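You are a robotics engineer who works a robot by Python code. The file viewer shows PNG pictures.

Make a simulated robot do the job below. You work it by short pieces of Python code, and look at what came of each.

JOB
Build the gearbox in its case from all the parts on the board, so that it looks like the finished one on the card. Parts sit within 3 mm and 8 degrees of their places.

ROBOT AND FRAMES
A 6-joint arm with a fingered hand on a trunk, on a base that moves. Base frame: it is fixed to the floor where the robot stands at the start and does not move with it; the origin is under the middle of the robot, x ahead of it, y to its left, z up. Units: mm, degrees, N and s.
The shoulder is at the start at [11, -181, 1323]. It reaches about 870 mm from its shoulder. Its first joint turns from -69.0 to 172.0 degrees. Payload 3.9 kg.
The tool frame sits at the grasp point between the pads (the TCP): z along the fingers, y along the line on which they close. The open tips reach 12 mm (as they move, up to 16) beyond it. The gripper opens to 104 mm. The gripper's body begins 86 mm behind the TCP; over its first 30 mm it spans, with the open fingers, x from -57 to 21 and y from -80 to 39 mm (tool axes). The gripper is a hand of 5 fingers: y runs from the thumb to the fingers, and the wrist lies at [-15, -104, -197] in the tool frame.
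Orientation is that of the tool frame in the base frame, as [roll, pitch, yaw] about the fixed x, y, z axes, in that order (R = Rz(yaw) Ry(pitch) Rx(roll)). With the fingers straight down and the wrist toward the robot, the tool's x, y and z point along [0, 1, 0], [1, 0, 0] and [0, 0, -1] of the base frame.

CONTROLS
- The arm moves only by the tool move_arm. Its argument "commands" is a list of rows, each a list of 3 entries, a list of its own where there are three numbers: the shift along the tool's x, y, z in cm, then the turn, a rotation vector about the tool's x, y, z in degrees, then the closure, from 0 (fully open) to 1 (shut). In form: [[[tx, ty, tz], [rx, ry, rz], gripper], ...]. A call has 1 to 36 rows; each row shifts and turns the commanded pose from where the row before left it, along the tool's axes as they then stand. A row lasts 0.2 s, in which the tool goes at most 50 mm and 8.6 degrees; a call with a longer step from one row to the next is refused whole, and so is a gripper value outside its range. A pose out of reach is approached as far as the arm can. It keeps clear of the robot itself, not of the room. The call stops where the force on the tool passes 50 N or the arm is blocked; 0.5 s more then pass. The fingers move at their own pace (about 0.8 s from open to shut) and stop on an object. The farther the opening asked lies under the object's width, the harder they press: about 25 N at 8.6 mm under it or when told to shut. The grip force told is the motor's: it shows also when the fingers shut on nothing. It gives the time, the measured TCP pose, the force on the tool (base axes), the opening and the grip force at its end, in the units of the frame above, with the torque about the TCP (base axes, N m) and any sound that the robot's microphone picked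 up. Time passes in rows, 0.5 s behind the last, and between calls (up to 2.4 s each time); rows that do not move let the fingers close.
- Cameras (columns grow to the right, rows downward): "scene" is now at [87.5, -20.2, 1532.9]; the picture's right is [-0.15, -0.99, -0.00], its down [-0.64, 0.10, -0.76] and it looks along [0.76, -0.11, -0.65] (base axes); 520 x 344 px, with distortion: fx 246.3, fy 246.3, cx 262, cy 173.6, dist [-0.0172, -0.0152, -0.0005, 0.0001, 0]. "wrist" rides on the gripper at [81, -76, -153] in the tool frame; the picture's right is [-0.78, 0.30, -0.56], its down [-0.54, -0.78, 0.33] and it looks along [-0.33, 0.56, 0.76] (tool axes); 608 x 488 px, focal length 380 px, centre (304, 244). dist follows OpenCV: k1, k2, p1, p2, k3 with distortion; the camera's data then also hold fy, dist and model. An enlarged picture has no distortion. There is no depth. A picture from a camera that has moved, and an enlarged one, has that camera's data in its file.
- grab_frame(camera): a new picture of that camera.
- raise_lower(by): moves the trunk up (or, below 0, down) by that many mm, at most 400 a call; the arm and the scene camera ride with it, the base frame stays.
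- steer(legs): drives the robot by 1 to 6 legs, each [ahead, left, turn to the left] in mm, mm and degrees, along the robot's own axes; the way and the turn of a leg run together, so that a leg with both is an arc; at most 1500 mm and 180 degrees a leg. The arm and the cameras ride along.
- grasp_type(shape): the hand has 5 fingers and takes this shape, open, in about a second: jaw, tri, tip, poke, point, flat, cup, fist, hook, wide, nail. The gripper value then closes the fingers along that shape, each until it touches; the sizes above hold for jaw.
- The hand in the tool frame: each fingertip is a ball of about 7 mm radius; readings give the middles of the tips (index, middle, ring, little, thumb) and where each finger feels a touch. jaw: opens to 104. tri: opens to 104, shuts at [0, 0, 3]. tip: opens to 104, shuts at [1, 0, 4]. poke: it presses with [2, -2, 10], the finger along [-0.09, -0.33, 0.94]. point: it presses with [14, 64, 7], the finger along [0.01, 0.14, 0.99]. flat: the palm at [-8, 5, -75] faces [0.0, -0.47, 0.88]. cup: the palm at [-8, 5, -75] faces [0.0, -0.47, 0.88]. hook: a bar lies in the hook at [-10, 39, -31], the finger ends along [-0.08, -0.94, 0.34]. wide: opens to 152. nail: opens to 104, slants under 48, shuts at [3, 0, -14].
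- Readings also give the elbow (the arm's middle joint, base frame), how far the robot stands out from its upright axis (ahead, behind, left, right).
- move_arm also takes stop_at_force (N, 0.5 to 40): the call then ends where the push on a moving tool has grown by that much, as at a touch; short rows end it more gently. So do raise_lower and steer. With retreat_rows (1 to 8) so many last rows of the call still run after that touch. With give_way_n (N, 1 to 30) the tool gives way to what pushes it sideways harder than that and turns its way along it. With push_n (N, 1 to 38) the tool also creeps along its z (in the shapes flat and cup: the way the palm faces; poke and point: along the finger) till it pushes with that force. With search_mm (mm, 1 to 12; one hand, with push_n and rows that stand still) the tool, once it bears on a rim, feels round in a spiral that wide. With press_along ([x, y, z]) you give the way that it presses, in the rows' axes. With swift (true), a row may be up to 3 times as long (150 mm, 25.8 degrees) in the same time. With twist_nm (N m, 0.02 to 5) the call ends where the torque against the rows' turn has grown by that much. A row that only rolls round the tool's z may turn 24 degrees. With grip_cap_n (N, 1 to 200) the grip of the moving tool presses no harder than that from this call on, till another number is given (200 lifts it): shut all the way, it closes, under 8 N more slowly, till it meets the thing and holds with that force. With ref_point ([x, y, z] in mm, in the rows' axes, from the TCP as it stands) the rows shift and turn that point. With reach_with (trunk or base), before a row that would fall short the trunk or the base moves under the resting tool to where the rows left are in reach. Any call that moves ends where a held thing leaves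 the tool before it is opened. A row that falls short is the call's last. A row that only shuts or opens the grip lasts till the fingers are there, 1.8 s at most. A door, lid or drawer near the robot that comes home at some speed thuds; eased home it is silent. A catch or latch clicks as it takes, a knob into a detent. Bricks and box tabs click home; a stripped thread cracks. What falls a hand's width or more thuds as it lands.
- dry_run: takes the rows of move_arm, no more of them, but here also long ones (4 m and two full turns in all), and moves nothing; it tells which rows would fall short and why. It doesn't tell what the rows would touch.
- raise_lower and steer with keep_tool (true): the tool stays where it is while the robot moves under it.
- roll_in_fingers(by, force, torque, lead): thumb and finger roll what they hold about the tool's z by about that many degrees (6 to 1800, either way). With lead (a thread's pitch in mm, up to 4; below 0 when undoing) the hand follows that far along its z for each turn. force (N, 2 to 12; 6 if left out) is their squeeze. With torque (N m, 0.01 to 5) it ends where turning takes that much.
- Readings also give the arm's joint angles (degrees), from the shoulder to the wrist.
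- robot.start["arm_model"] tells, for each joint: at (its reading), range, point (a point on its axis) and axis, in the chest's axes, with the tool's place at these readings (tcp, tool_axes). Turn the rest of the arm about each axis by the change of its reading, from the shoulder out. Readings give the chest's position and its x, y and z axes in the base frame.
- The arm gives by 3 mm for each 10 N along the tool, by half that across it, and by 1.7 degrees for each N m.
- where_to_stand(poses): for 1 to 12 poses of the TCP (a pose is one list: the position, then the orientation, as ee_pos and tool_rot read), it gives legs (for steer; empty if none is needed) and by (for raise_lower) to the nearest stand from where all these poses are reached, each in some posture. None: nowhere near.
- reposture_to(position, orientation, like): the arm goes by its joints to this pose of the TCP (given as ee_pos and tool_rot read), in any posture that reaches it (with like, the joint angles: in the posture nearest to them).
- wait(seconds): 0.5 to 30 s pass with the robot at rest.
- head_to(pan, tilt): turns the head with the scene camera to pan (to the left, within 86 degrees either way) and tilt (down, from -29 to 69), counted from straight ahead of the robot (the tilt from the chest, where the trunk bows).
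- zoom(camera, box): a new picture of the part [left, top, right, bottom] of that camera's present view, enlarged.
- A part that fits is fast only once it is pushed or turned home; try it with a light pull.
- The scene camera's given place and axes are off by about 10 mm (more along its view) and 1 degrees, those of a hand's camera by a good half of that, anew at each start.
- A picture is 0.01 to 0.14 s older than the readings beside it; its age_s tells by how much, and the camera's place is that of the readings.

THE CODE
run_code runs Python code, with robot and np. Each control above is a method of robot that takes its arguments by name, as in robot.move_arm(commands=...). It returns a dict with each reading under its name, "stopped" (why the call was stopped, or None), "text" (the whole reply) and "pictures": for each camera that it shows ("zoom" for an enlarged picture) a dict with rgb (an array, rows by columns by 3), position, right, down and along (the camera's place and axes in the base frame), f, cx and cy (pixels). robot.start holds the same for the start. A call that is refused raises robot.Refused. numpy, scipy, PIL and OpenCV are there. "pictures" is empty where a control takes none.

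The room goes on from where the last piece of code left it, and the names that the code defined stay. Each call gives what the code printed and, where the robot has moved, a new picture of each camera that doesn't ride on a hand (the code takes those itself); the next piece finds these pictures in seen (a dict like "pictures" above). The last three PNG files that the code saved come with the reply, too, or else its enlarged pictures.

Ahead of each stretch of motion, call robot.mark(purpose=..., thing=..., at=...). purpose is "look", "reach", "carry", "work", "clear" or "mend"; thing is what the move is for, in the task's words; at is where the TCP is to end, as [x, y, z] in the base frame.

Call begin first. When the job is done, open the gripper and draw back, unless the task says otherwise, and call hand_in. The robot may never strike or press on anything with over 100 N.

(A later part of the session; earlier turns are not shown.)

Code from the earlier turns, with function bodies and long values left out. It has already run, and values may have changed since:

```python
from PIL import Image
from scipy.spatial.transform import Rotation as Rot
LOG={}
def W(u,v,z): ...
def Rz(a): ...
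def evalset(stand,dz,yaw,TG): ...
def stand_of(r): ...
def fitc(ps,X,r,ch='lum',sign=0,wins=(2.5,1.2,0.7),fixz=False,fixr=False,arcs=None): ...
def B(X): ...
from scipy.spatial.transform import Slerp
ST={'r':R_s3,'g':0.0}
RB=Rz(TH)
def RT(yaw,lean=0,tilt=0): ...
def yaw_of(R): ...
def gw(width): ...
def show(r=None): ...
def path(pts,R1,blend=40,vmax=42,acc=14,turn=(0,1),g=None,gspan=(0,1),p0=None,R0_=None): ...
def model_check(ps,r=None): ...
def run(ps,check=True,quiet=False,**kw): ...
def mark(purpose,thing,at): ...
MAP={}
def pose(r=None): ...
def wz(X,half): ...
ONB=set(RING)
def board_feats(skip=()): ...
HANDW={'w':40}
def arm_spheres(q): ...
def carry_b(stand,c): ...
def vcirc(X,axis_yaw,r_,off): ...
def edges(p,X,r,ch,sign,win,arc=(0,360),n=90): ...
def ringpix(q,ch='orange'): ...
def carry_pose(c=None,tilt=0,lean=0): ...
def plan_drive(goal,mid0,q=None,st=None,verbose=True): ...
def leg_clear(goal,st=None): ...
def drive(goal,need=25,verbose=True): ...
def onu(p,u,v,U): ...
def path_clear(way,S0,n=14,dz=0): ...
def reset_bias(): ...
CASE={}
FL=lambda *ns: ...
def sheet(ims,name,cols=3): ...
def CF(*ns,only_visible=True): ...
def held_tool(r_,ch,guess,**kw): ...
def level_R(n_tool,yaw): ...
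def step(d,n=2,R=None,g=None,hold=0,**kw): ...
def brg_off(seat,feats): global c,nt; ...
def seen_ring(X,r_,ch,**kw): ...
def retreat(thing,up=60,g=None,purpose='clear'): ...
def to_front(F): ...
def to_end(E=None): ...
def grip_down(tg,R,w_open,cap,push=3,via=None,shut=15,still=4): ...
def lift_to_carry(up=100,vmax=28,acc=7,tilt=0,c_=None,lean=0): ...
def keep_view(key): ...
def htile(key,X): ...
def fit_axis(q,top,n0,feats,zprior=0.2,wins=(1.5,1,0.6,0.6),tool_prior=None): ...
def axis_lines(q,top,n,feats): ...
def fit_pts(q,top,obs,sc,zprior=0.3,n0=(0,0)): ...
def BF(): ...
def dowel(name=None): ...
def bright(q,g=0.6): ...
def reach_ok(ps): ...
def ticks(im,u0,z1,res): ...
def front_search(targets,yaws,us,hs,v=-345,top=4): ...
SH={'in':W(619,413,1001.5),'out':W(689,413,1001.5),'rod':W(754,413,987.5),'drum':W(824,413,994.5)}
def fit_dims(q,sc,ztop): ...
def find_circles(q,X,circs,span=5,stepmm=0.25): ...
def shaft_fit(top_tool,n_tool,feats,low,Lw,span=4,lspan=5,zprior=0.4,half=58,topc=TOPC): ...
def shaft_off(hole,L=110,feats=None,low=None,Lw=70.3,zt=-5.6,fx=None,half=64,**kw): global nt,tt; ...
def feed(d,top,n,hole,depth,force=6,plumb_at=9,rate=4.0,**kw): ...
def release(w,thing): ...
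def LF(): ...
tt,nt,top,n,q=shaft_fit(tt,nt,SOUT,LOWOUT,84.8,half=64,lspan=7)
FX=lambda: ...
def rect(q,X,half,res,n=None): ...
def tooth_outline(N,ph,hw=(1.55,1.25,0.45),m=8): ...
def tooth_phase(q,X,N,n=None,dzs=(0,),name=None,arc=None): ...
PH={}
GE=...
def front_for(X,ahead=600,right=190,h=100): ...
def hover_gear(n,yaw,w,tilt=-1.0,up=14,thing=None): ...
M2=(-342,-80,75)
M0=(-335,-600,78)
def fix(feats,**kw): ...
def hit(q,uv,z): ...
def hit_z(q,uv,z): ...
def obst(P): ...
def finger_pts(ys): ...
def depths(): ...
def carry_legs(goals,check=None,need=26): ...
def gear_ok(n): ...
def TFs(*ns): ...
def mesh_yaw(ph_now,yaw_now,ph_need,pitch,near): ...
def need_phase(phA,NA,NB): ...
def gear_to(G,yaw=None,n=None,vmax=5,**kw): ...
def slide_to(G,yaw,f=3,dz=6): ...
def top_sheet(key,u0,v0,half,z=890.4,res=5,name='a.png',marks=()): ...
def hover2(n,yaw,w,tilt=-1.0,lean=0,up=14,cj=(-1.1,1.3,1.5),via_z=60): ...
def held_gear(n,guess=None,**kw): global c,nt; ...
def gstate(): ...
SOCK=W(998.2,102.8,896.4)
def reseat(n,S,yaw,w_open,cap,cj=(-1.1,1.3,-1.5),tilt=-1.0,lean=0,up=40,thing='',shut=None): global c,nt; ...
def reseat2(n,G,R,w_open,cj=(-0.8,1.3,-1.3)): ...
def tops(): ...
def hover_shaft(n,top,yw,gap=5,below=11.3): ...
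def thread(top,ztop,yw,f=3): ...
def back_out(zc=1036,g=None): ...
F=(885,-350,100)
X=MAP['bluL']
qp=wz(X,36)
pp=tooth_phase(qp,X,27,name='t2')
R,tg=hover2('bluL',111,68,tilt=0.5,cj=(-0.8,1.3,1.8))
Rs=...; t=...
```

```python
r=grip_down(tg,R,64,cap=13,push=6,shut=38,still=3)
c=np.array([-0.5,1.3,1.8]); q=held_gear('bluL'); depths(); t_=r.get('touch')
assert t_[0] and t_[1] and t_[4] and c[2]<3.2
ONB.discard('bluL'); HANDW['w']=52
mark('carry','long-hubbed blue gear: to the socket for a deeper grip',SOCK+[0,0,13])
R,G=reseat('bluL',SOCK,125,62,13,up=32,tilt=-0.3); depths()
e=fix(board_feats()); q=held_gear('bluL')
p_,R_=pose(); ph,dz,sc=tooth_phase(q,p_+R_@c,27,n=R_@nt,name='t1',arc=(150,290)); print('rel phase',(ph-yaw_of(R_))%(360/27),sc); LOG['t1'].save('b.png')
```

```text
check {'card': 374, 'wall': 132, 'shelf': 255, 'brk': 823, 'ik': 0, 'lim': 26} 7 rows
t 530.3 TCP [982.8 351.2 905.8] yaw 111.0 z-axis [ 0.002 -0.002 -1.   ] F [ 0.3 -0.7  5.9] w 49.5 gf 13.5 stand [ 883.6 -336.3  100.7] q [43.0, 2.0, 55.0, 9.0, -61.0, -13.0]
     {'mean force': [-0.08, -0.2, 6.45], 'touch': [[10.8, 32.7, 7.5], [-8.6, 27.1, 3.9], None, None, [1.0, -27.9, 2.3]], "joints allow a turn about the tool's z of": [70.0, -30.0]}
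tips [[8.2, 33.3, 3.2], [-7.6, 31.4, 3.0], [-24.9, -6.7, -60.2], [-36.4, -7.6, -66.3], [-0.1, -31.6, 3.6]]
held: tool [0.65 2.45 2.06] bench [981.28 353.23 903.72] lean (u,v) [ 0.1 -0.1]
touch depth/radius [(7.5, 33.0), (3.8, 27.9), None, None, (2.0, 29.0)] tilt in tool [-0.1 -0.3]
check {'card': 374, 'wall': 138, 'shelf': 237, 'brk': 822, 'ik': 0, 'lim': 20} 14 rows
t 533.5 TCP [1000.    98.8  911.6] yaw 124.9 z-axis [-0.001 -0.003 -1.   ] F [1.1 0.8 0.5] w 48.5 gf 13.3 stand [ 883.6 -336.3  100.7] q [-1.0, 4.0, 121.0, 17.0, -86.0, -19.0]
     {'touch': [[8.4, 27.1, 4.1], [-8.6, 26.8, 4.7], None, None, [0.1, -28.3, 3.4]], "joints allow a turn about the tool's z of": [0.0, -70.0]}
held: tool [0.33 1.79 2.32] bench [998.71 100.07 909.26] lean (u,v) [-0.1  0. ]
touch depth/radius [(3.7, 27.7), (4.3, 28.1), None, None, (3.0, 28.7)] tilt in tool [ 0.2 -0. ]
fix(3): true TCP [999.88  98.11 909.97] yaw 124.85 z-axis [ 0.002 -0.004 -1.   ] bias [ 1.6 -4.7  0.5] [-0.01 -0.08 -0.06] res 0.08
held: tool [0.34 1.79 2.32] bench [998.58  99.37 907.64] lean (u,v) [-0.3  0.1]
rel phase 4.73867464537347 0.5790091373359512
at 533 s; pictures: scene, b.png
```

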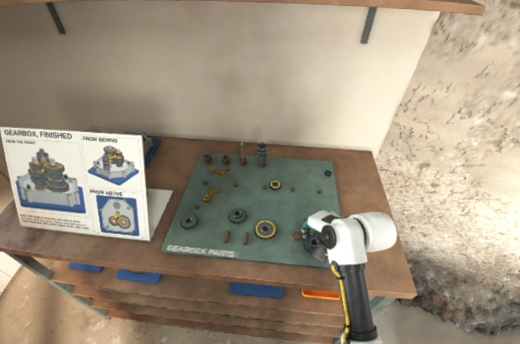

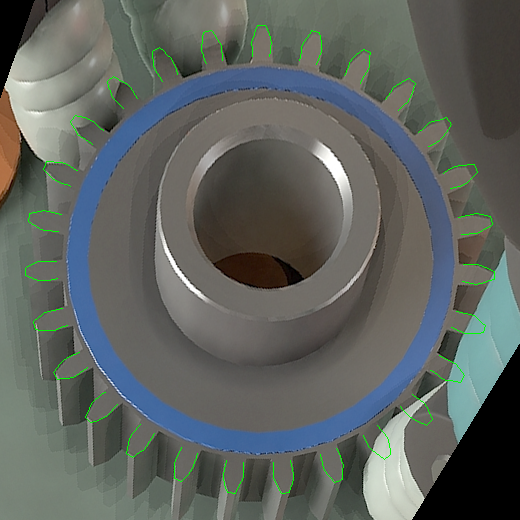

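```python
def regrip_here(n,w_open,cap,shut,cj=(-0.6,1.5,-1.2),tilt=-1.0,dyaw=0,zlim=(-2.4,-0.2)):
    p_,R_=pose(); G=p_+R_@c; R=RT(yaw_of(R_)+dyaw,0,tilt); cj=np.array(cj,float); t2=G-R@cj
    r=run([(p_,R_,gw(w_open)),((p_+t2)/2,R,gw(w_open)),(t2,R,gw(w_open))],quiet=True); q=held_gear(n,cj)
    if not(zlim[0]<c[2]<zlim[1]) or abs(c[0]-cj[0])>1.3:
        p_,R_=pose(); t2=p_+R_@c-R@cj; r=run([(t2,R,gw(w_open))],quiet=True); q=held_gear(n,cj)
    if zlim[0]-0.3<c[2]<zlim[1]+0.5 and abs(c[0]-cj[0])<1.8:
        p_,R_=pose(); r=run([(p_,R_,gw(shut))],grip_cap_n=cap); q=held_gear(n); depths(); return q
    print('NOT CLOSED'); return None
q=regrip_here('bluL',62,13,38)
def rel_phase(n,q,name='t1'):
    N=GE[n][0]; p_,R_=pose(); y=yaw_of(R_); ph,dz,sc=tooth_phase(q,p_+R_@c,N,n=R_@nt,name=name,arc=(y+30,y+160)); print('phase',round(ph,2),'yaw',round(y,2),'rel',round((ph-y)%(360/N),2),'score',round(sc,2)); return (ph-y)%(360/N)
if q is not None: rp=rel_phase('bluL',q)
```

```text
held: tool [ 0.78  2.02 -2.63] bench [998.37  99.73 906.93] lean (u,v) [ 0.1 -0. ]
held: tool [-0.03  1.02 -1.53] bench [998.38  98.64 907.22] lean (u,v) [-0.1 -0. ]
check {'card': 416, 'wall': 390, 'shelf': 404, 'brk': 936, 'ik': 0, 'lim': 22} 1 rows
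t 537.9 TCP [998.9  98.  905.2] yaw 124.9 z-axis [-0.011  0.017 -1.   ] F [-0.1  0.4  0.5] w 49.1 gf 12.8 stand [ 883.6 -336.3  100.7] q [-2.0, 4.0, 121.0, 18.0, -83.0, -19.0]
     {'mean force': [-0.19, 0.09, -0.24], 'touch': [[8.1, 29.4, 3.6], [-9.1, 26.0, 3.0], None, None, [1.0, -28.3, 3.5]], "joints allow a turn about the tool's z of": [0.0, -70.0]}
held: tool [ 0.53  2.55 -1.87] bench [997.07  99.79 907.09] lean (u,v) [-0.1 -0. ]
touch depth/radius [(6.8, 29.2), (6.2, 27.1), None, None, (7.9, 29.3)] tilt in tool [0.  1.2]
phase 8.03 yaw 124.85 rel 3.18 score 0.57
at 538 s; pictures: scene, 1406_zoom.png, 1409_zoom.png, 1412_zoom.png
```

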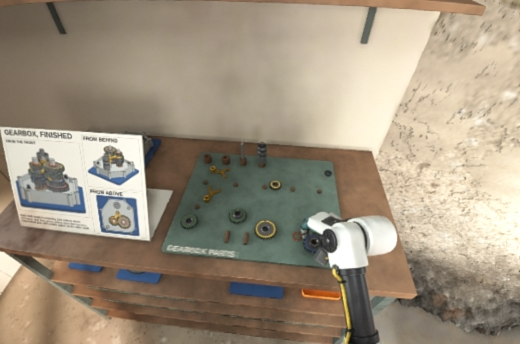

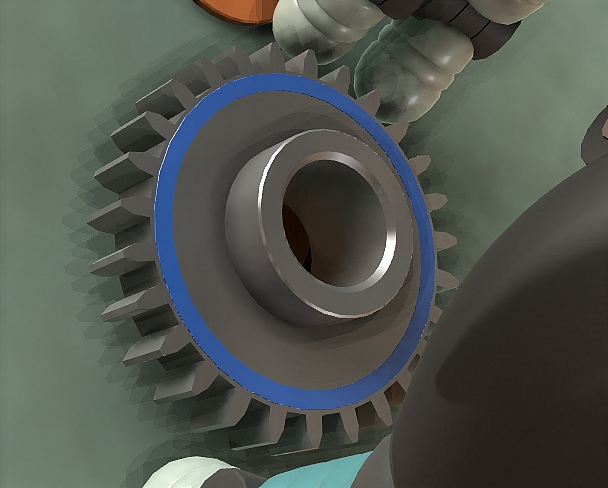

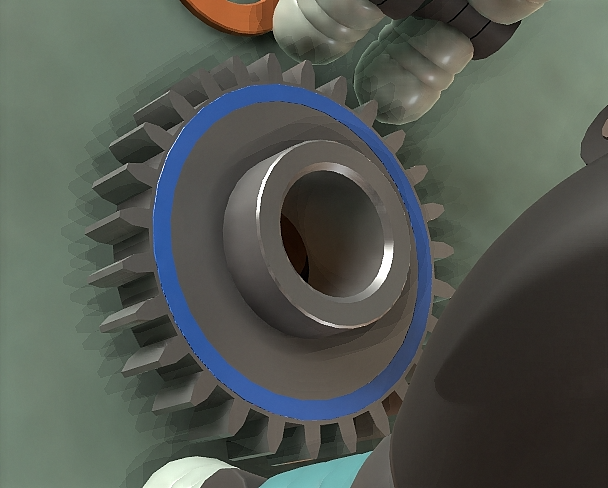

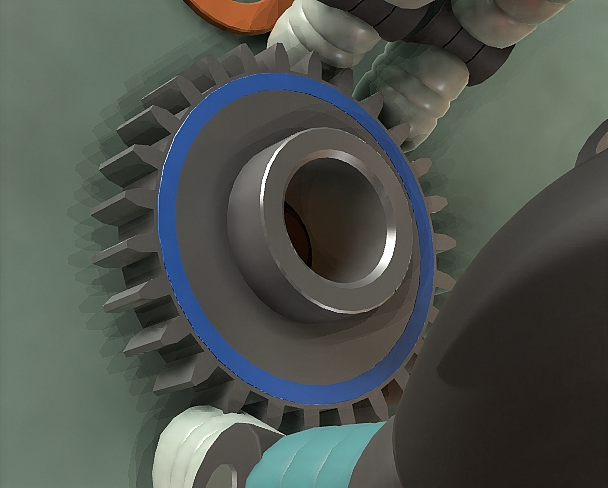

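```python
mark('carry','long-hubbed blue gear',W(316.9,396.7,952))
r=lift_to_carry(up=70,tilt=-0.8,vmax=30,acc=8); q=held_gear('bluL'); depths(); rp=rel_phase('bluL',q)
print(leg_clear(M0)[0])
for st in [(-338,214,32),(-338,240,30),(-338,250,28),(-338,260,26),(-338,245,26),(-338,270,24)]:
    print(st,[ (y,(evalset(st,0,y,[(316,396,1030),(316,396,990),(316,396,950)]) or [None])[0:2]) for y in (35,44,48)],leg_clear(st,np.array(M2,float))[0])
```

```text
check {'card': 346, 'wall': 259, 'shelf': 225, 'brk': 801, 'ik': 0, 'lim': 14} 11 rows
t 541.4 TCP [ 975.6  231.3 1062.9] yaw 91.1 z-axis [-0.002  0.016 -1.   ] F [ 0.  -0.3 -1.7] w 48.9 gf 12.9 stand [ 883.6 -336.3  100.7] q [32.0, -10.0, 104.0, -16.0, -98.0, 5.0]
     {'touch': [[7.8, 29.0, 4.7], [-8.7, 26.5, 3.1], None, None, [0.5, -28.2, 3.0]], "joints allow a turn about the tool's z of": [10.0, -80.0]}
held: tool [ 0.39  2.28 -1.14] bench [ 975.14  233.51 1064.05] lean (u,v) [-0.8  0. ]
touch depth/radius [(7.2, 29.0), (5.9, 27.5), None, None, (6.5, 29.0)] tilt in tool [0.9 0.9]
phase 0.84 yaw 91.05 rel 3.12 score 0.4
{'card': 77, 'wall': 252, 'brk': 545, 'shelf': 218, 'base': 52, 'basewall': 69, 'shafts': 163}
(-338, 214, 32) [(35, (30, 19)), (44, (15, 21)), (48, (9, 22))] {'card': 48, 'wall': 94, 'brk': 119, 'shelf': 100, 'base': 54, 'basewall': 36, 'shafts': 322}
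(-338, 240, 30) [(35, (37, 19)), (44, (22, 22)), (48, (15, 23))] {'card': 55, 'wall': 92, 'brk': 110, 'shelf': 100, 'base': 54, 'basewall': 28, 'shafts': 317}
(-338, 250, 28) [(35, (41, 18)), (44, (26, 20)), (48, (19, 21))] {'card': 48, 'wall': 93, 'brk': 113, 'shelf': 100, 'base': 54, 'basewall': 18, 'shafts': 316}
(-338, 260, 26) [(35, (45, 17)), (44, (30, 19)), (48, (23, 20))] {'card': 40, 'wall': 94, 'brk': 117, 'shelf': 100, 'base': 54, 'basewall': 8, 'shafts': 315}
(-338, 245, 26) [(35, (43, 15)), (44, (27, 17)), (48, (21, 18))] {'card': 25, 'wall': 95, 'brk': 129, 'shelf': 100, 'base': 54, 'basewall': 23, 'shafts': 319}
(-338, 270, 24) [(35, (49, 16)), (44, (34, 18)), (48, (27, 19))] {'card': 31, 'wall': 94, 'brk': 121, 'shelf': 100, 'base': 54, 'basewall': -2, 'shafts': 316}
at 541 s; pictures: scene, 1416_zoom.png
```

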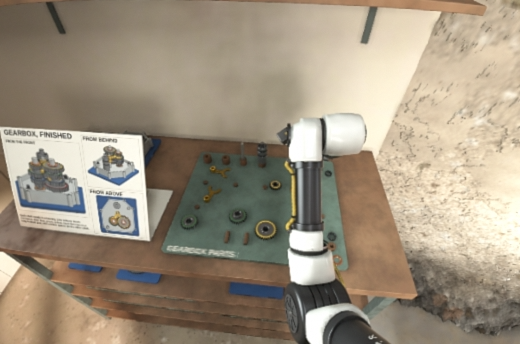

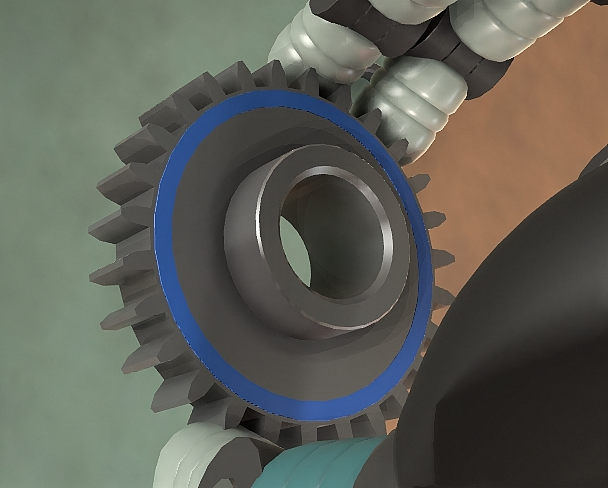

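```python
END2=(-338,241,29.5)
ok=carry_legs([M0,M2,END2],gear_ok('bluL'),need=22); print(ok); show()
def cfix(): return fix(CF('rod','drum','r7','r8','r6','r5','r1') if not RODIN else CF('drum','r7','r8','r6','r5','r1','r2'))
RODIN=False
e=cfix(); tops()
q=held_gear('bluL'); rp=rel_phase('bluL',q)
x,qq=seen_ring(CASE['bluS'],19.75,'blue'); X=x[:3]; qp=wz(X,30); pp=tooth_phase(qp,X,23,name='t2'); print('bluS',pp); PH['bluS']=pp[0]
need=need_phase(PH['bluS'],23,27); yw=mesh_yaw(rp,0,need,360/27,44); print(need,yw, evalset(stand_of(ST['r']),0,yw,[(316,396,1030),(316,396,990),(316,396,950)]))
sheet([LOG['t1'],LOG['t2']],'b.png',2)
```

```text
drove [-279.3, 1223.5, -22.71] -> [-283.1, 1212.5, -22.7] stand [-324. -604.   78.] clear {'card': 77, 'wall': 252, 'brk': 545, 'shelf': 218, 'base': 52, 'basewall': 69, 'shafts': 163} t 548.8  {} gf 12.3
held: tool [ 0.8   2.11 -1.12] bench [ -15.91 -113.64 1062.02] lean (u,v) [-0.8  0.5]
touch depth/radius [(6.9, 27.7), (5.6, 27.9), None, None, (6.3, 28.6)] tilt in tool [1. 1.]
drove [505.4, 139.8, -3.01] -> [507.4, 144.8, -3.8] stand [-342.8  -76.8   74.2] clear {'card': 57, 'wall': 95, 'brk': 165, 'shelf': 110, 'base': 67, 'basewall': 62, 'shafts': 553} t 552.7  {} gf 12.8
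held: tool [ 0.24  2.15 -0.99] bench [  -3.59  394.09 1062.28] lean (u,v) [-0.8  0.6]
touch depth/radius [(6.1, 27.4), (5.4, 27.6), None, None, (6.0, 28.5)] tilt in tool [1.1 1. ]
drove [259.4, 197.5, -44.71] -> [270.4, 194.4, -45.6] stand [-326.5  247.1   28.6] clear {'card': 51, 'wall': 97, 'brk': 114, 'shelf': 100, 'base': 54, 'basewall': 27, 'shafts': 318} t 555.9  {} gf 12.9
held: tool [ 0.12  2.21 -0.85] bench [ 248.34  330.53 1062.26] lean (u,v) [-0.1  0.8]
touch depth/radius [(7.0, 28.5), (4.7, 28.0), None, None, (6.2, 28.6)] tilt in tool [1. 1.]
True
t 555.9 TCP [ 241.1  332.7 1062.2] yaw 18.9 z-axis [ 0.012  0.008 -1.   ] F [-0.1 -1.1 -2.1] w 48.3 gf 12.9 stand [-326.5  247.1   28.6] q [32.0, -10.0, 104.0, -16.0, -98.0, 5.0]
     {'touch': [[8.0, 28.3, 4.8], [-9.2, 26.9, 2.2], None, None, [0.2, -27.9, 2.9]]}
fix(7): true TCP [ 244.5   333.39 1061.47] yaw 18.98 z-axis [ 0.015  0.006 -1.   ] bias [-0.2 -1.   0.6] [-0.11 -0.14  0.07] res 0.04
topL [ 266.79  396.46 1008.4 ] 0.15 [56]
topR [ 316.26  396.93 1008.4 ] 0.06 [68]
held: tool [ 0.12  2.2  -0.86] bench [ 246.53  334.22 1062.36] lean (u,v) [-0.2  0.9]
phase 8.74 yaw 18.98 rel 3.1 score 0.62
held: tool [ 52.67  40.25 113.81] bench [267.08 396.97 948.35] lean deg (u,v) [-0.2 -0.1] res 0.02 101
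bluS (np.float64(2.974605222695568), 0, np.float64(0.5807916487099641))
10.799410365851914 47.702576929037896 (19, 21, {'card': 19, 'wall': 102, 'shelf': 120, 'brk': 131}, [44.0, -2.0, 78.0, 9.0, -86.0, -16.0])
at 556 s; pictures: scene, b.png
```

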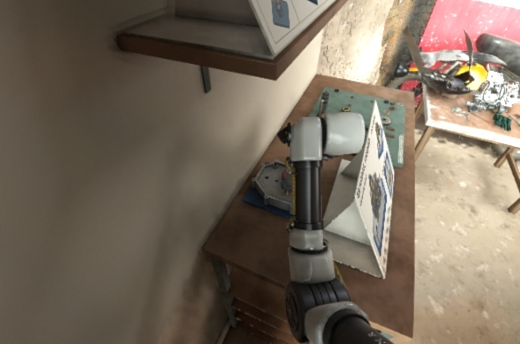

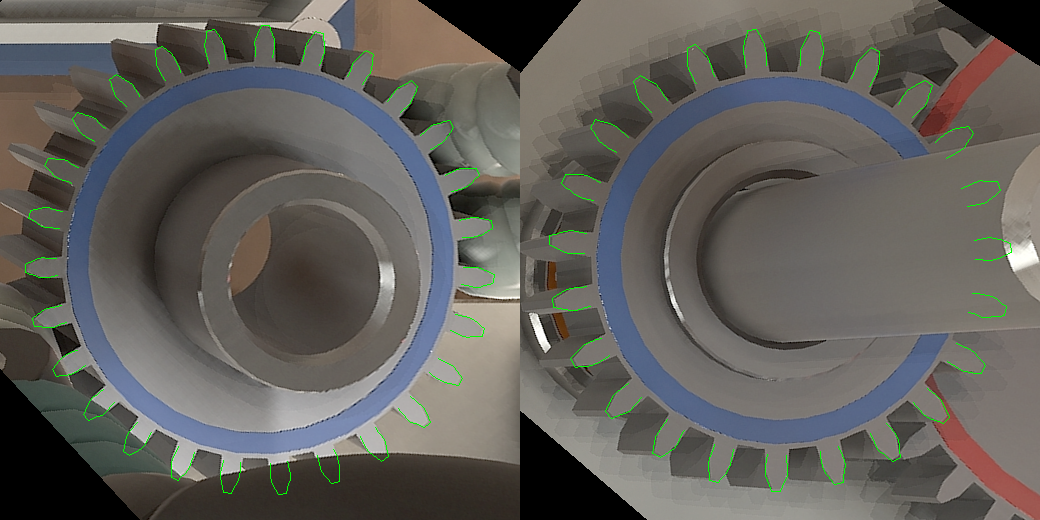

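```python
def hover_shaft(n,top,yw,gap=5,below=11.3):
    Rl=level_R(nt,yw); tg=CASE[top]+[0,0,below+gap]-Rl@c
    r=run(path([tg+[0,0,22]+RB@[-8,-8,0],tg],Rl,vmax=26,acc=8,blend=30,turn=(0,0.9)))
    e=cfix(); qg=held_gear(n); depths(); return qg
mark('carry','long-hubbed blue gear',W(315,396,952))
qg=hover_shaft('bluL','topR',yw)
r=thread('topR',1000,yw); assert not r['stopped']
e=cfix(); qg=held_gear('bluL')
r=slide_to(W(316.9,396.7,963),yw)
e=cfix(); qg=held_gear('bluL'); depths(); rp=rel_phase('bluL',qg)
g=robot.grab_frame(camera='wrist')['pictures']['wrist']
Image.fromarray(bright(g,0.6)['rgb']).resize((1216,976),Image.BICUBIC).save('w.png')
```

```text
check {'card': 17, 'wall': 103, 'shelf': 104, 'brk': 119, 'ik': 0, 'lim': 15} 7 rows
t 557.7 TCP [ 314.7  396.7 1021.6] yaw 47.8 z-axis [ 0.004  0.023 -1.   ] F [-0.5  0.2 -2.6] w 48.3 gf 13.2 stand [-326.5  247.1   28.6] q [43.0, -2.0, 78.0, 10.0, -85.0, -15.0]
     {'touch': [[8.4, 28.1, 3.8], [-9.8, 26.8, 2.5], None, None, [0.1, -27.9, 3.9]], "joints allow a turn about the tool's z of": [110.0, -60.0]}
fix(7): true TCP [ 314.35  395.55 1022.42] yaw 47.68 z-axis [ 0.002  0.022 -1.   ] bias [-0.5 -2.2  1.4] [-0.16 -0.02 -0.02] res 0.04
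held: tool [ 0.14  2.23 -0.71] bench [ 315.75  397.28 1023.17] lean (u,v) [-0.4  0.3]
touch depth/radius [(5.8, 28.4), (4.9, 28.1), None, None, (7.0, 28.6)] tilt in tool [1.3 0.9]
check {'card': 18, 'wall': 103, 'shelf': 129, 'brk': 140, 'ik': 0, 'lim': 22} 5 rows
t 559.4 TCP [ 316.9  393.9 1001. ] yaw 47.6 z-axis [-0.016  0.029 -0.999] F [ 0.6 -0.3 -2.2] w 47.0 gf 13.4 stand [-326.5  247.1   28.6] q [42.0, -1.0, 76.0, 12.0, -82.0, -16.0]
     {'touch': [[10.3, 29.1, 4.2], [-6.9, 26.9, 4.4], None, None, [0.2, -26.8, 3.4]], "joints allow a turn about the tool's z of": [110.0, -60.0]}
fix(6): true TCP [ 315.73  393.83 1000.05] yaw 47.67 z-axis [-0.009  0.032 -0.999] bias [-1.7 -2.3  0.4] [ 0.02 -0.42  0.08] res 0.04
held: tool [ 2.1   2.9  -0.21] bench [ 316.12  397.38 1000.37] lean (u,v) [-0.4  0.6]
check {'card': 14, 'wall': 106, 'shelf': 155, 'brk': 154, 'ik': 0, 'lim': 23} 7 rows
t 562.5 TCP [315.4 392.5 965.7] yaw 47.7 z-axis [-0.011  0.04  -0.999] F [ 1.2 -0.6 -1.5] w 47.3 gf 13.5 stand [-326.5  247.1   28.6] q [40.0, -1.0, 73.0, 13.0, -77.0, -17.0]
     {'touch': [[9.0, 28.7, 3.6], [-8.2, 26.1, 2.8], None, None, [0.0, -26.6, 2.8]], "joints allow a turn about the tool's z of": [100.0, -50.0]}
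fix(5): true TCP [316.87 392.82 965.35] yaw 47.76 z-axis [-0.017  0.038 -0.999] bias [-0.2 -1.9  0.1] [-0.13 -0.06  0.18] res 0.04
held: tool [4.45 2.53 0.75] bench [315.27 397.7  964.81] lean (u,v) [-1.9  2.4]
touch depth/radius [(3.7, 28.0), (4.5, 28.3), None, None, (5.1, 28.0)] tilt in tool [5.2 1.5]
phase 5.08 yaw 47.76 rel 10.65 score 0.41
at 564 s; pictures: scene, w.png
```

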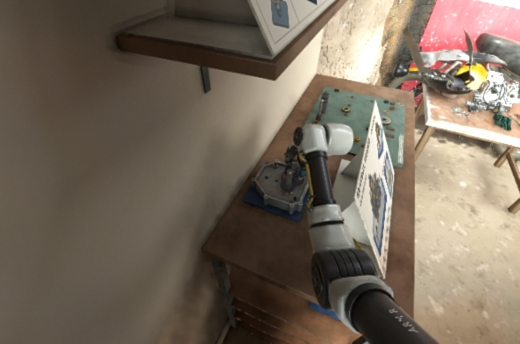

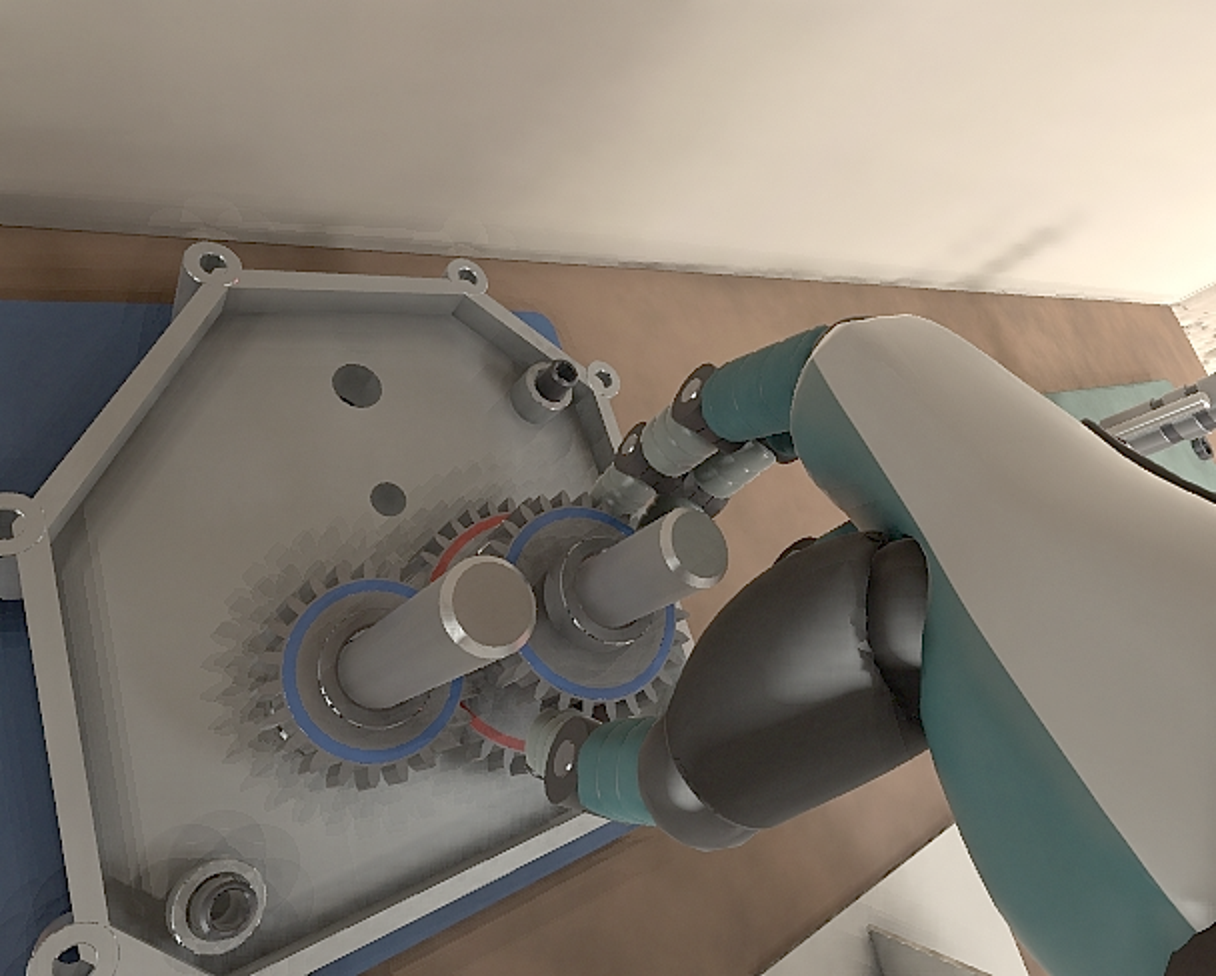

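```python
def turn_about(G,dyaw,level=0.5):
    p_,R_=pose(); Rl=level_R(nt,yaw_of(R_)); Rm=Slerp([0,1],Rot.from_matrix([R_,Rl]))(level).as_matrix()
    Rn=Rz(dyaw)@Rm; return Rn,np.array(G)-Rn@c
Rn,t=turn_about(W(316.6,397.0,961.5),-7.6,0.5)
r=run(path([t],Rn,vmax=2,acc=2),stop_at_force=4)
e=cfix(); qg=held_gear('bluL'); depths(); rp=rel_phase('bluL',qg); LOG['t1'].save('b.png')
```

```text
check {'card': 17, 'wall': 109, 'shelf': 187, 'brk': 164, 'ik': 0, 'lim': 22} 2 rows
t 565.1 TCP [317.1 392.4 959.5] yaw 40.2 z-axis [-0.027  0.068 -0.997] F [ 0.  -1.3 -2.3] w 47.3 gf 12.8 stand [-326.5  247.1   28.6] q [38.0, -2.0, 74.0, 9.0, -74.0, -9.0]
     {'touch': [[9.4, 28.8, 3.7], [-8.6, 25.7, 3.0], None, None, [-0.2, -26.6, 3.2]], "joints allow a turn about the tool's z of": [100.0, -60.0]}
fix(5): true TCP [317.27 392.56 960.28] yaw 40.2 z-axis [-0.024  0.063 -0.998] bias [-0.  -1.7  0.9] [-0.43 -0.18  0.18] res 0.04
held: tool [4.9  2.4  0.76] bench [315.92 397.89 959.89] lean (u,v) [-1.1  1. ]
touch depth/radius [(4.0, 28.2), (5.0, 28.4), None, None, (5.3, 28.0)] tilt in tool [5.1 1. ]
phase 10.88 yaw 40.2 rel 10.67 score 0.44
at 566 s; pictures: scene, b.png
```

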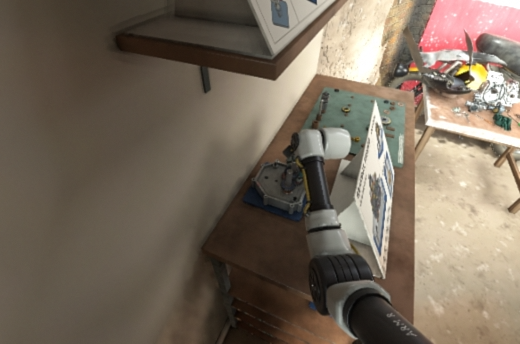

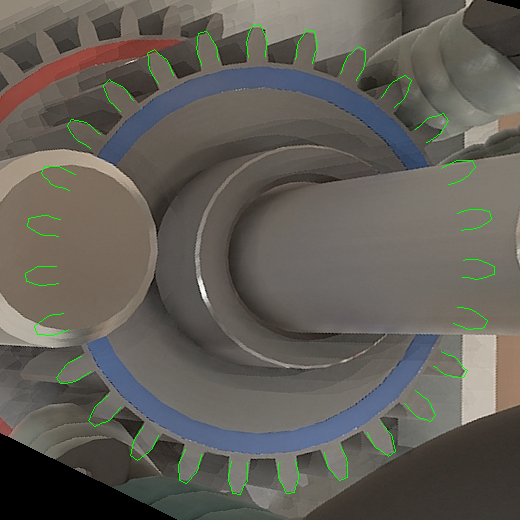

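```python
p_,R_=pose(); t=W(316.8,396.8,953.5)-R_@c
ps=[(np.r_[t[:2],z],R_,ST['g']) for z in (p_[2]+0.3,p_[2]-1,p_[2]-3,p_[2]-4.7,t[2])]
r=run(ps,stop_at_force=3)
e=cfix(); qg=held_gear('bluL'); depths(); rp=rel_phase('bluL',qg)
```

```text
check {'card': 20, 'wall': 112, 'shelf': 193, 'brk': 165, 'ik': 0, 'lim': 22} 5 rows
t 568.1 TCP [317.4 391.3 953.3] yaw 40.3 z-axis [-0.023  0.064 -0.998] F [ 0.5  0.3 -1.7] w 47.2 gf 13.0 stand [-326.5  247.1   28.6] q [38.0, -2.0, 73.0, 9.0, -73.0, -9.0]
     {'touch': [[8.5, 29.1, 3.6], [-7.0, 25.5, 3.4], None, None, [0.7, -27.3, 3.4]], "joints allow a turn about the tool's z of": [100.0, -60.0]}
fix(5): true TCP [318.3  390.52 953.47] yaw 40.27 z-axis [-0.024  0.065 -0.998] bias [ 0.9 -2.5  1.1] [-0.39 -0.14  0.16] res 0.04
held: tool [5.59 2.62 1.  ] bench [316.66 396.52 952.89] lean (u,v) [-1.8  1.1]
touch depth/radius [(3.9, 28.1), (5.3, 27.5), None, None, (5.2, 28.9)] tilt in tool [5.8 0.7]
phase 12.08 yaw 40.27 rel 11.81 score 0.35
at 569 s; pictures: scene, 1480_zoom.png, 1481_zoom.png, 1482_zoom.png
```

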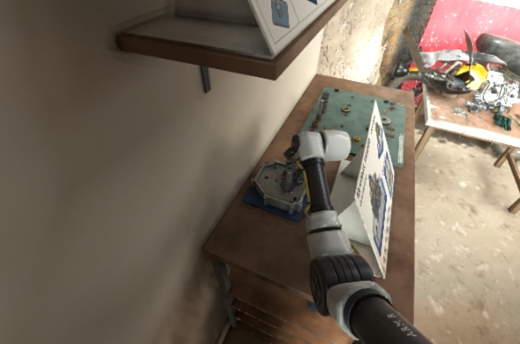

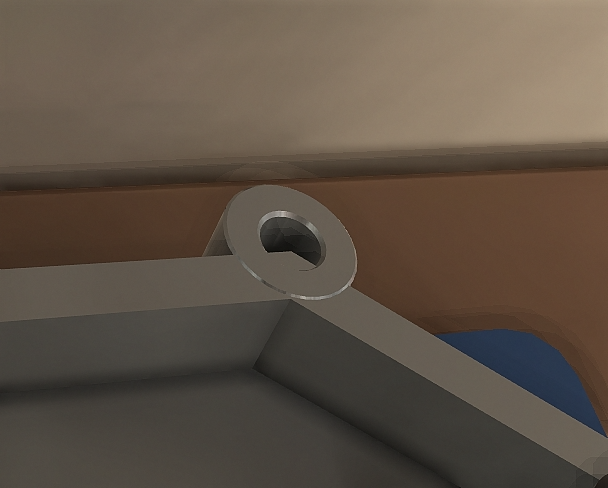

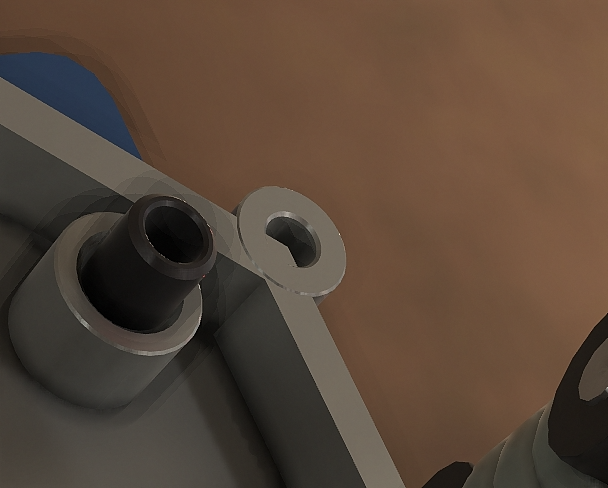

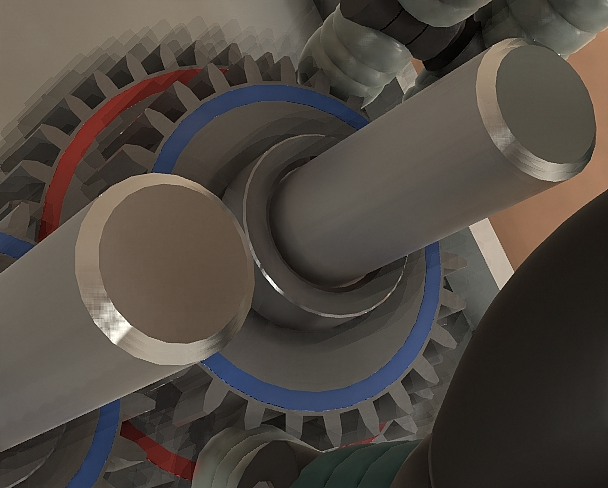

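```python
r=release(61,'long-hubbed blue gear')
r=back_out(1040)
e=cfix()
x,q=seen_ring(W(316.9,396.7,948.6),23.75,'blue'); CASE['bluL']=x[:3].copy()
x,q=seen_ring(CASE['bluS'],19.75,'blue'); tops()
Image.fromarray(bright(wz(W(292,397,955),55),0.6)['rgb']).resize((1216,976),Image.BICUBIC).save('w.png')
print(SH)
```

```text
check {'card': 20, 'wall': 110, 'shelf': 200, 'brk': 170, 'ik': 0, 'lim': 22} 1 rows
t 570.5 TCP [318.6 389.9 954. ] yaw 40.3 z-axis [-0.024  0.065 -0.998] F [ 0.1 -0.2  0.8] w 61.9 gf 0.0 stand [-326.5  247.1   28.6] q [38.0, -2.0, 73.0, 9.0, -73.0, -9.0]
     {'mean force': [0.33, 0.14, -0.69], "joints allow a turn about the tool's z of": [100.0, -60.0]}
check {'card': 19, 'wall': 111, 'shelf': 103, 'brk': 117, 'ik': 0, 'lim': 14} 8 rows
t 572.7 TCP [ 241.8  333.1 1058.8] yaw 18.6 z-axis [ 0.002 -0.005 -1.   ] F [0.3 0.  0.9] w 61.9 gf 0.1 stand [-326.5  247.1   28.6] q [32.0, -10.0, 103.0, -17.0, -98.0, 5.0]
     {"joints allow a turn about the tool's z of": [10.0, -80.0]}
fix(7): true TCP [ 241.68  334.5  1058.58] yaw 18.72 z-axis [ 0.     0.001 -1.   ] bias [ 0.8 -1.1  0.9] [-0.05 -0.05  0.31] res 0.04
held: tool [ 34.4   91.09 110.32] bench [316.95 396.4  948.34] lean deg (u,v) [-0.2 -0. ] res 0.03 85
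held: tool [ 50.62  43.94 110.21] bench [267.08 396.64 948.43] lean deg (u,v) [-0.1 -0. ] res 0.02 100
topL [ 266.89  396.29 1008.4 ] 0.17 [54]
topR [ 316.03  396.66 1008.4 ] 0.06 [74]
{'in': array([ 997.04086771, -140.62405346, 1001.5       ]), 'out': array([1061.42337847, -168.09935708, 1001.5       ]), 'rod': array([1121.20713845, -193.61213901,  987.5       ]), 'drum': array([1185.58964921, -221.08744263,  994.5       ])}
at 573 s; pictures: scene, w.png
```

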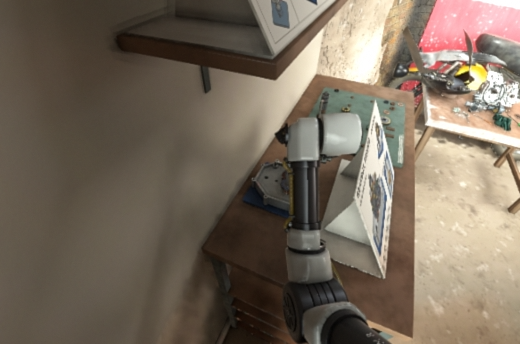

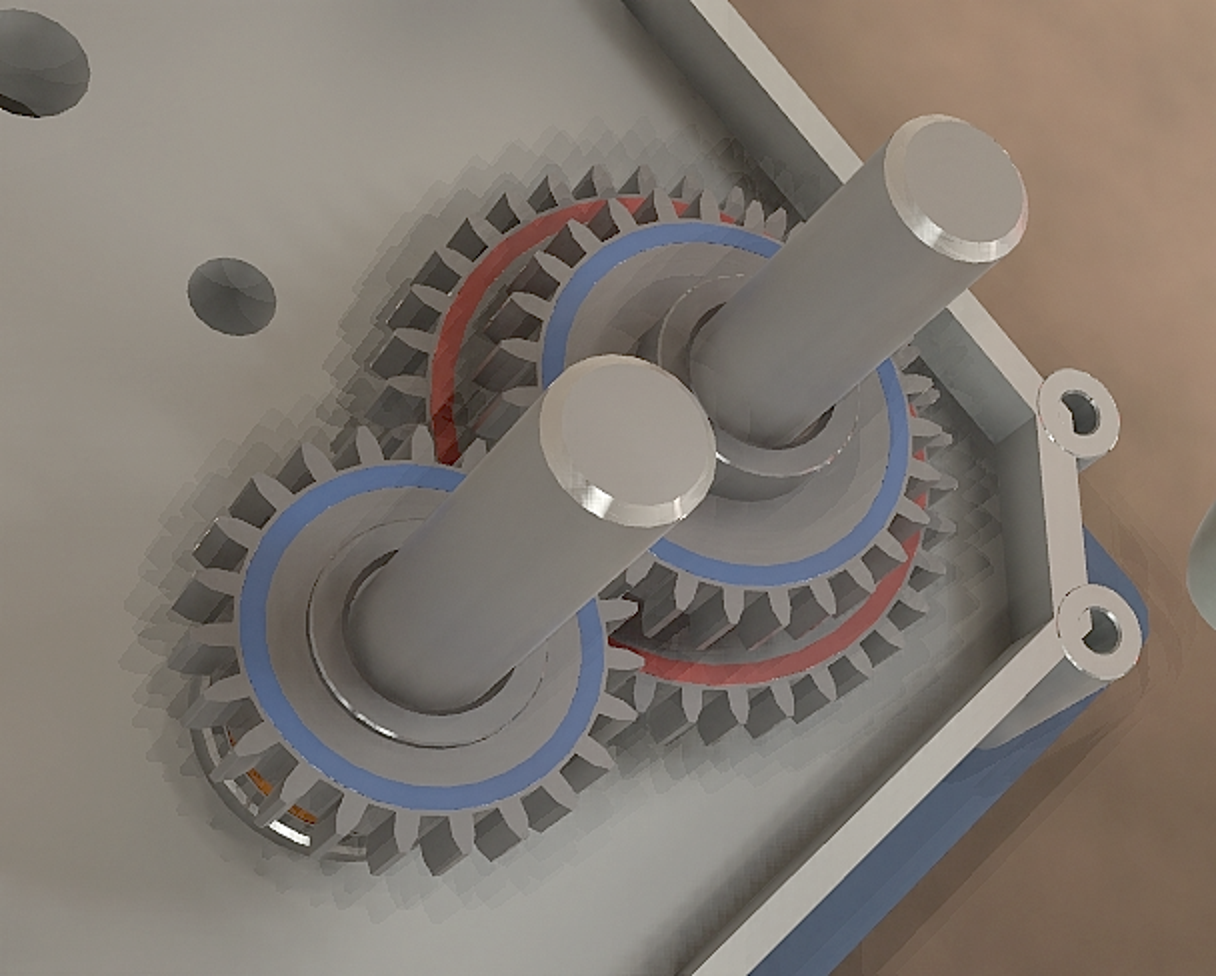

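```python
for k in ['TOPC','SINH','LOWIN','SOUT','LOWOUT','SOUTH']:
    if k in globals(): print(k,globals()[k])
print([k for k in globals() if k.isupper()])
HANDW['w']=62
for F in [(839,-335,115),(800,-345,110),(760,-345,105),(720,-350,100)]:
    print(F,[ (y,evalset(F,0,y,[(754,413,1060),(754,413,978)])) for y in (100,107)])
    print('   direct',leg_clear(F,np.array(M0,float))[0])
print(leg_clear(M2)[0])
```

```text
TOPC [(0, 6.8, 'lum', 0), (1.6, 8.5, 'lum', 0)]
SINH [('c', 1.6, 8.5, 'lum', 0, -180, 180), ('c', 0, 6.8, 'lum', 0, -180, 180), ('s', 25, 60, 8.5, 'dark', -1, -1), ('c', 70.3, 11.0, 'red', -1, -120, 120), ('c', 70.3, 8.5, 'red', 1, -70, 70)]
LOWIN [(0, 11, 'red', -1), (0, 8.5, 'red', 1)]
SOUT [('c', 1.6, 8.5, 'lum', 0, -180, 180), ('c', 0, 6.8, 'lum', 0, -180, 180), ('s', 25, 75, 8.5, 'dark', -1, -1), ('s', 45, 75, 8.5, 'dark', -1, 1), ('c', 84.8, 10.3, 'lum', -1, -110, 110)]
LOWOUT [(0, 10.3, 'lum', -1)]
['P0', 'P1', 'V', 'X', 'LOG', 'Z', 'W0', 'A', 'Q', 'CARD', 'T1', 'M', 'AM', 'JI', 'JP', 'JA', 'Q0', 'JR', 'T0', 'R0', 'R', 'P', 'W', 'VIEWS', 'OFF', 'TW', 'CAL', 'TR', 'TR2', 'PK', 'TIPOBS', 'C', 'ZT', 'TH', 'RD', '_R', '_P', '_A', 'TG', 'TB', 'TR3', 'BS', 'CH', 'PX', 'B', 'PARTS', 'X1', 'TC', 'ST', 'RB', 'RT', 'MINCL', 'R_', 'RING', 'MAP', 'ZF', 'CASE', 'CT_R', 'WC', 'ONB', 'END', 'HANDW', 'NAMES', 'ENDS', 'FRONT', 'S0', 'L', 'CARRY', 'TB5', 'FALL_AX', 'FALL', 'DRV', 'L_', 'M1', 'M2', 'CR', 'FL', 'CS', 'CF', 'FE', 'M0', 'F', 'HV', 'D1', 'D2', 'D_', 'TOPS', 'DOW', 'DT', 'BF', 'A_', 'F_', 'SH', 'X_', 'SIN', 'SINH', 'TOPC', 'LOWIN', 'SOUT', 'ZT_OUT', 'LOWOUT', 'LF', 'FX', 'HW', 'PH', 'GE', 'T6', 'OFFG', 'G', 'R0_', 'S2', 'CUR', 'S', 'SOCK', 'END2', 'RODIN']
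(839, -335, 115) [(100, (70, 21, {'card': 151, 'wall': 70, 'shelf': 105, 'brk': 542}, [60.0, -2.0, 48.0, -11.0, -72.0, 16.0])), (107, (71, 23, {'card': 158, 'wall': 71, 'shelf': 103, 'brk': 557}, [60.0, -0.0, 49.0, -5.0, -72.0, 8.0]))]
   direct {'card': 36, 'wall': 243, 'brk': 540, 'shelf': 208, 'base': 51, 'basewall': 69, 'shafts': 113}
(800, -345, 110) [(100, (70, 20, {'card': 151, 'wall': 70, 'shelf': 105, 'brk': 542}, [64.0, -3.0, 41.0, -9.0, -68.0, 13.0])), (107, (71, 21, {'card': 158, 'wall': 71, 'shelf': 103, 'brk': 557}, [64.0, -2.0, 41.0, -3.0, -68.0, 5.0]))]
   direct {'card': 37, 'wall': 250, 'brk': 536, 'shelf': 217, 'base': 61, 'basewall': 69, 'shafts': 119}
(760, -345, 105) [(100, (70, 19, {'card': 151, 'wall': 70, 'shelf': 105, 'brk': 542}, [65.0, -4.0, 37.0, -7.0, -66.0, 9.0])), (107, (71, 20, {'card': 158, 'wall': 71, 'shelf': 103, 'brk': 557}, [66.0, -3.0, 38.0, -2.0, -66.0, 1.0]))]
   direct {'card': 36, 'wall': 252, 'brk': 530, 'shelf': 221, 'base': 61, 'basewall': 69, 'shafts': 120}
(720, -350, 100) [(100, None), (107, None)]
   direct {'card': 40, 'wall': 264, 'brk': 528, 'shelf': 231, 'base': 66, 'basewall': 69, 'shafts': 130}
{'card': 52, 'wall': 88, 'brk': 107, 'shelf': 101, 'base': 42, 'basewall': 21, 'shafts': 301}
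at 573 s; pictures: none, as the robot has not moved
```

```python
def best_m0(a,b):
    best=None
    for v in (-600,-620,-645,-670):
        for h in (78,75,72,69):
            m=np.array((-335,v,h),float); c1=leg_clear(m,np.array(a,float))[0]; c2=leg_clear(b,m)[0]
            sc=min(min(c1['card'],c2['card']),55)+min(min(c1['basewall'],c2['basewall']),50)+min(min(c1['base'],c2['base']),50)-0.12*abs(v+600)-0.3*abs(h-78)
            if best is None or sc>best[0]: best=(sc,tuple(m),min(c1['card'],c2['card']))
    return best[1]
def go_front(F,need=21):
    if not carry_legs([M2],need=need): return False
    m=best_m0(stand_of(ST['r']),F); return carry_legs([m,F],need=28)
def go_end(E,check=None,need=22):
    m=best_m0(stand_of(ST['r']),M2); return carry_legs([m,M2,E],check,need=need)
mark('reach','fork rod',SH['rod']-[0,0,8])
ok=go_front((815,-340,112)); show()
e=fix(board_feats()); keep_view('h11')
q=wz(SH['rod']-[0,0,40],60); Image.fromarray(bright(q,0.8)['rgb']).resize((1216,976),Image.BICUBIC).save('w.png')
top_sheet('h11',680,310,110,z=894,res=4.5)
```

```text
drove [-274.1, -195.4, 46.39] -> [-279.8, -193.0, 46.8] stand [-346.1  -82.9   75.4] clear {'card': 52, 'wall': 88, 'brk': 107, 'shelf': 101, 'base': 42, 'basewall': 21, 'shafts': 301} t 576.0  {} gf 0.1
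drove [-516.5, -147.9, -0.41] -> [-522.3, -152.6, 0.2] stand [-329.  -626.7   75.6] clear {'card': 57, 'wall': 91, 'brk': 173, 'shelf': 113, 'base': 72, 'basewall': 58, 'shafts': 564} t 579.1  {} gf 0.0
drove [213.7, -1180.3, 36.39] -> [205.8, -1154.4, 36.4] stand [ 790.1 -349.4  112. ] clear {'card': 51, 'wall': 246, 'brk': 566, 'shelf': 213, 'base': 56, 'basewall': 75, 'shafts': 115} t 585.8  {'cut short': 'leg 1'} gf 0.0
t 585.8 TCP [ 767.6  226.  1061.3] yaw 101.8 z-axis [-0.002 -0.    -1.   ] F [-0.5 -0.8  0.8] w 61.9 gf 0.0 stand [ 790.1 -349.4  112. ] q [32.0, -11.0, 103.0, -17.0, -98.0, 5.0]
     {'cut short': 'leg 1'}
fix(1): true TCP [ 768.45  225.15 1060.36] yaw 101.81 z-axis [-0.002 -0.001 -1.   ] bias [ 2.2 -4.7  0.4] [-0.02 -0.    0.  ] res 0.03
at 586 s; pictures: scene, w.png, a.png
```

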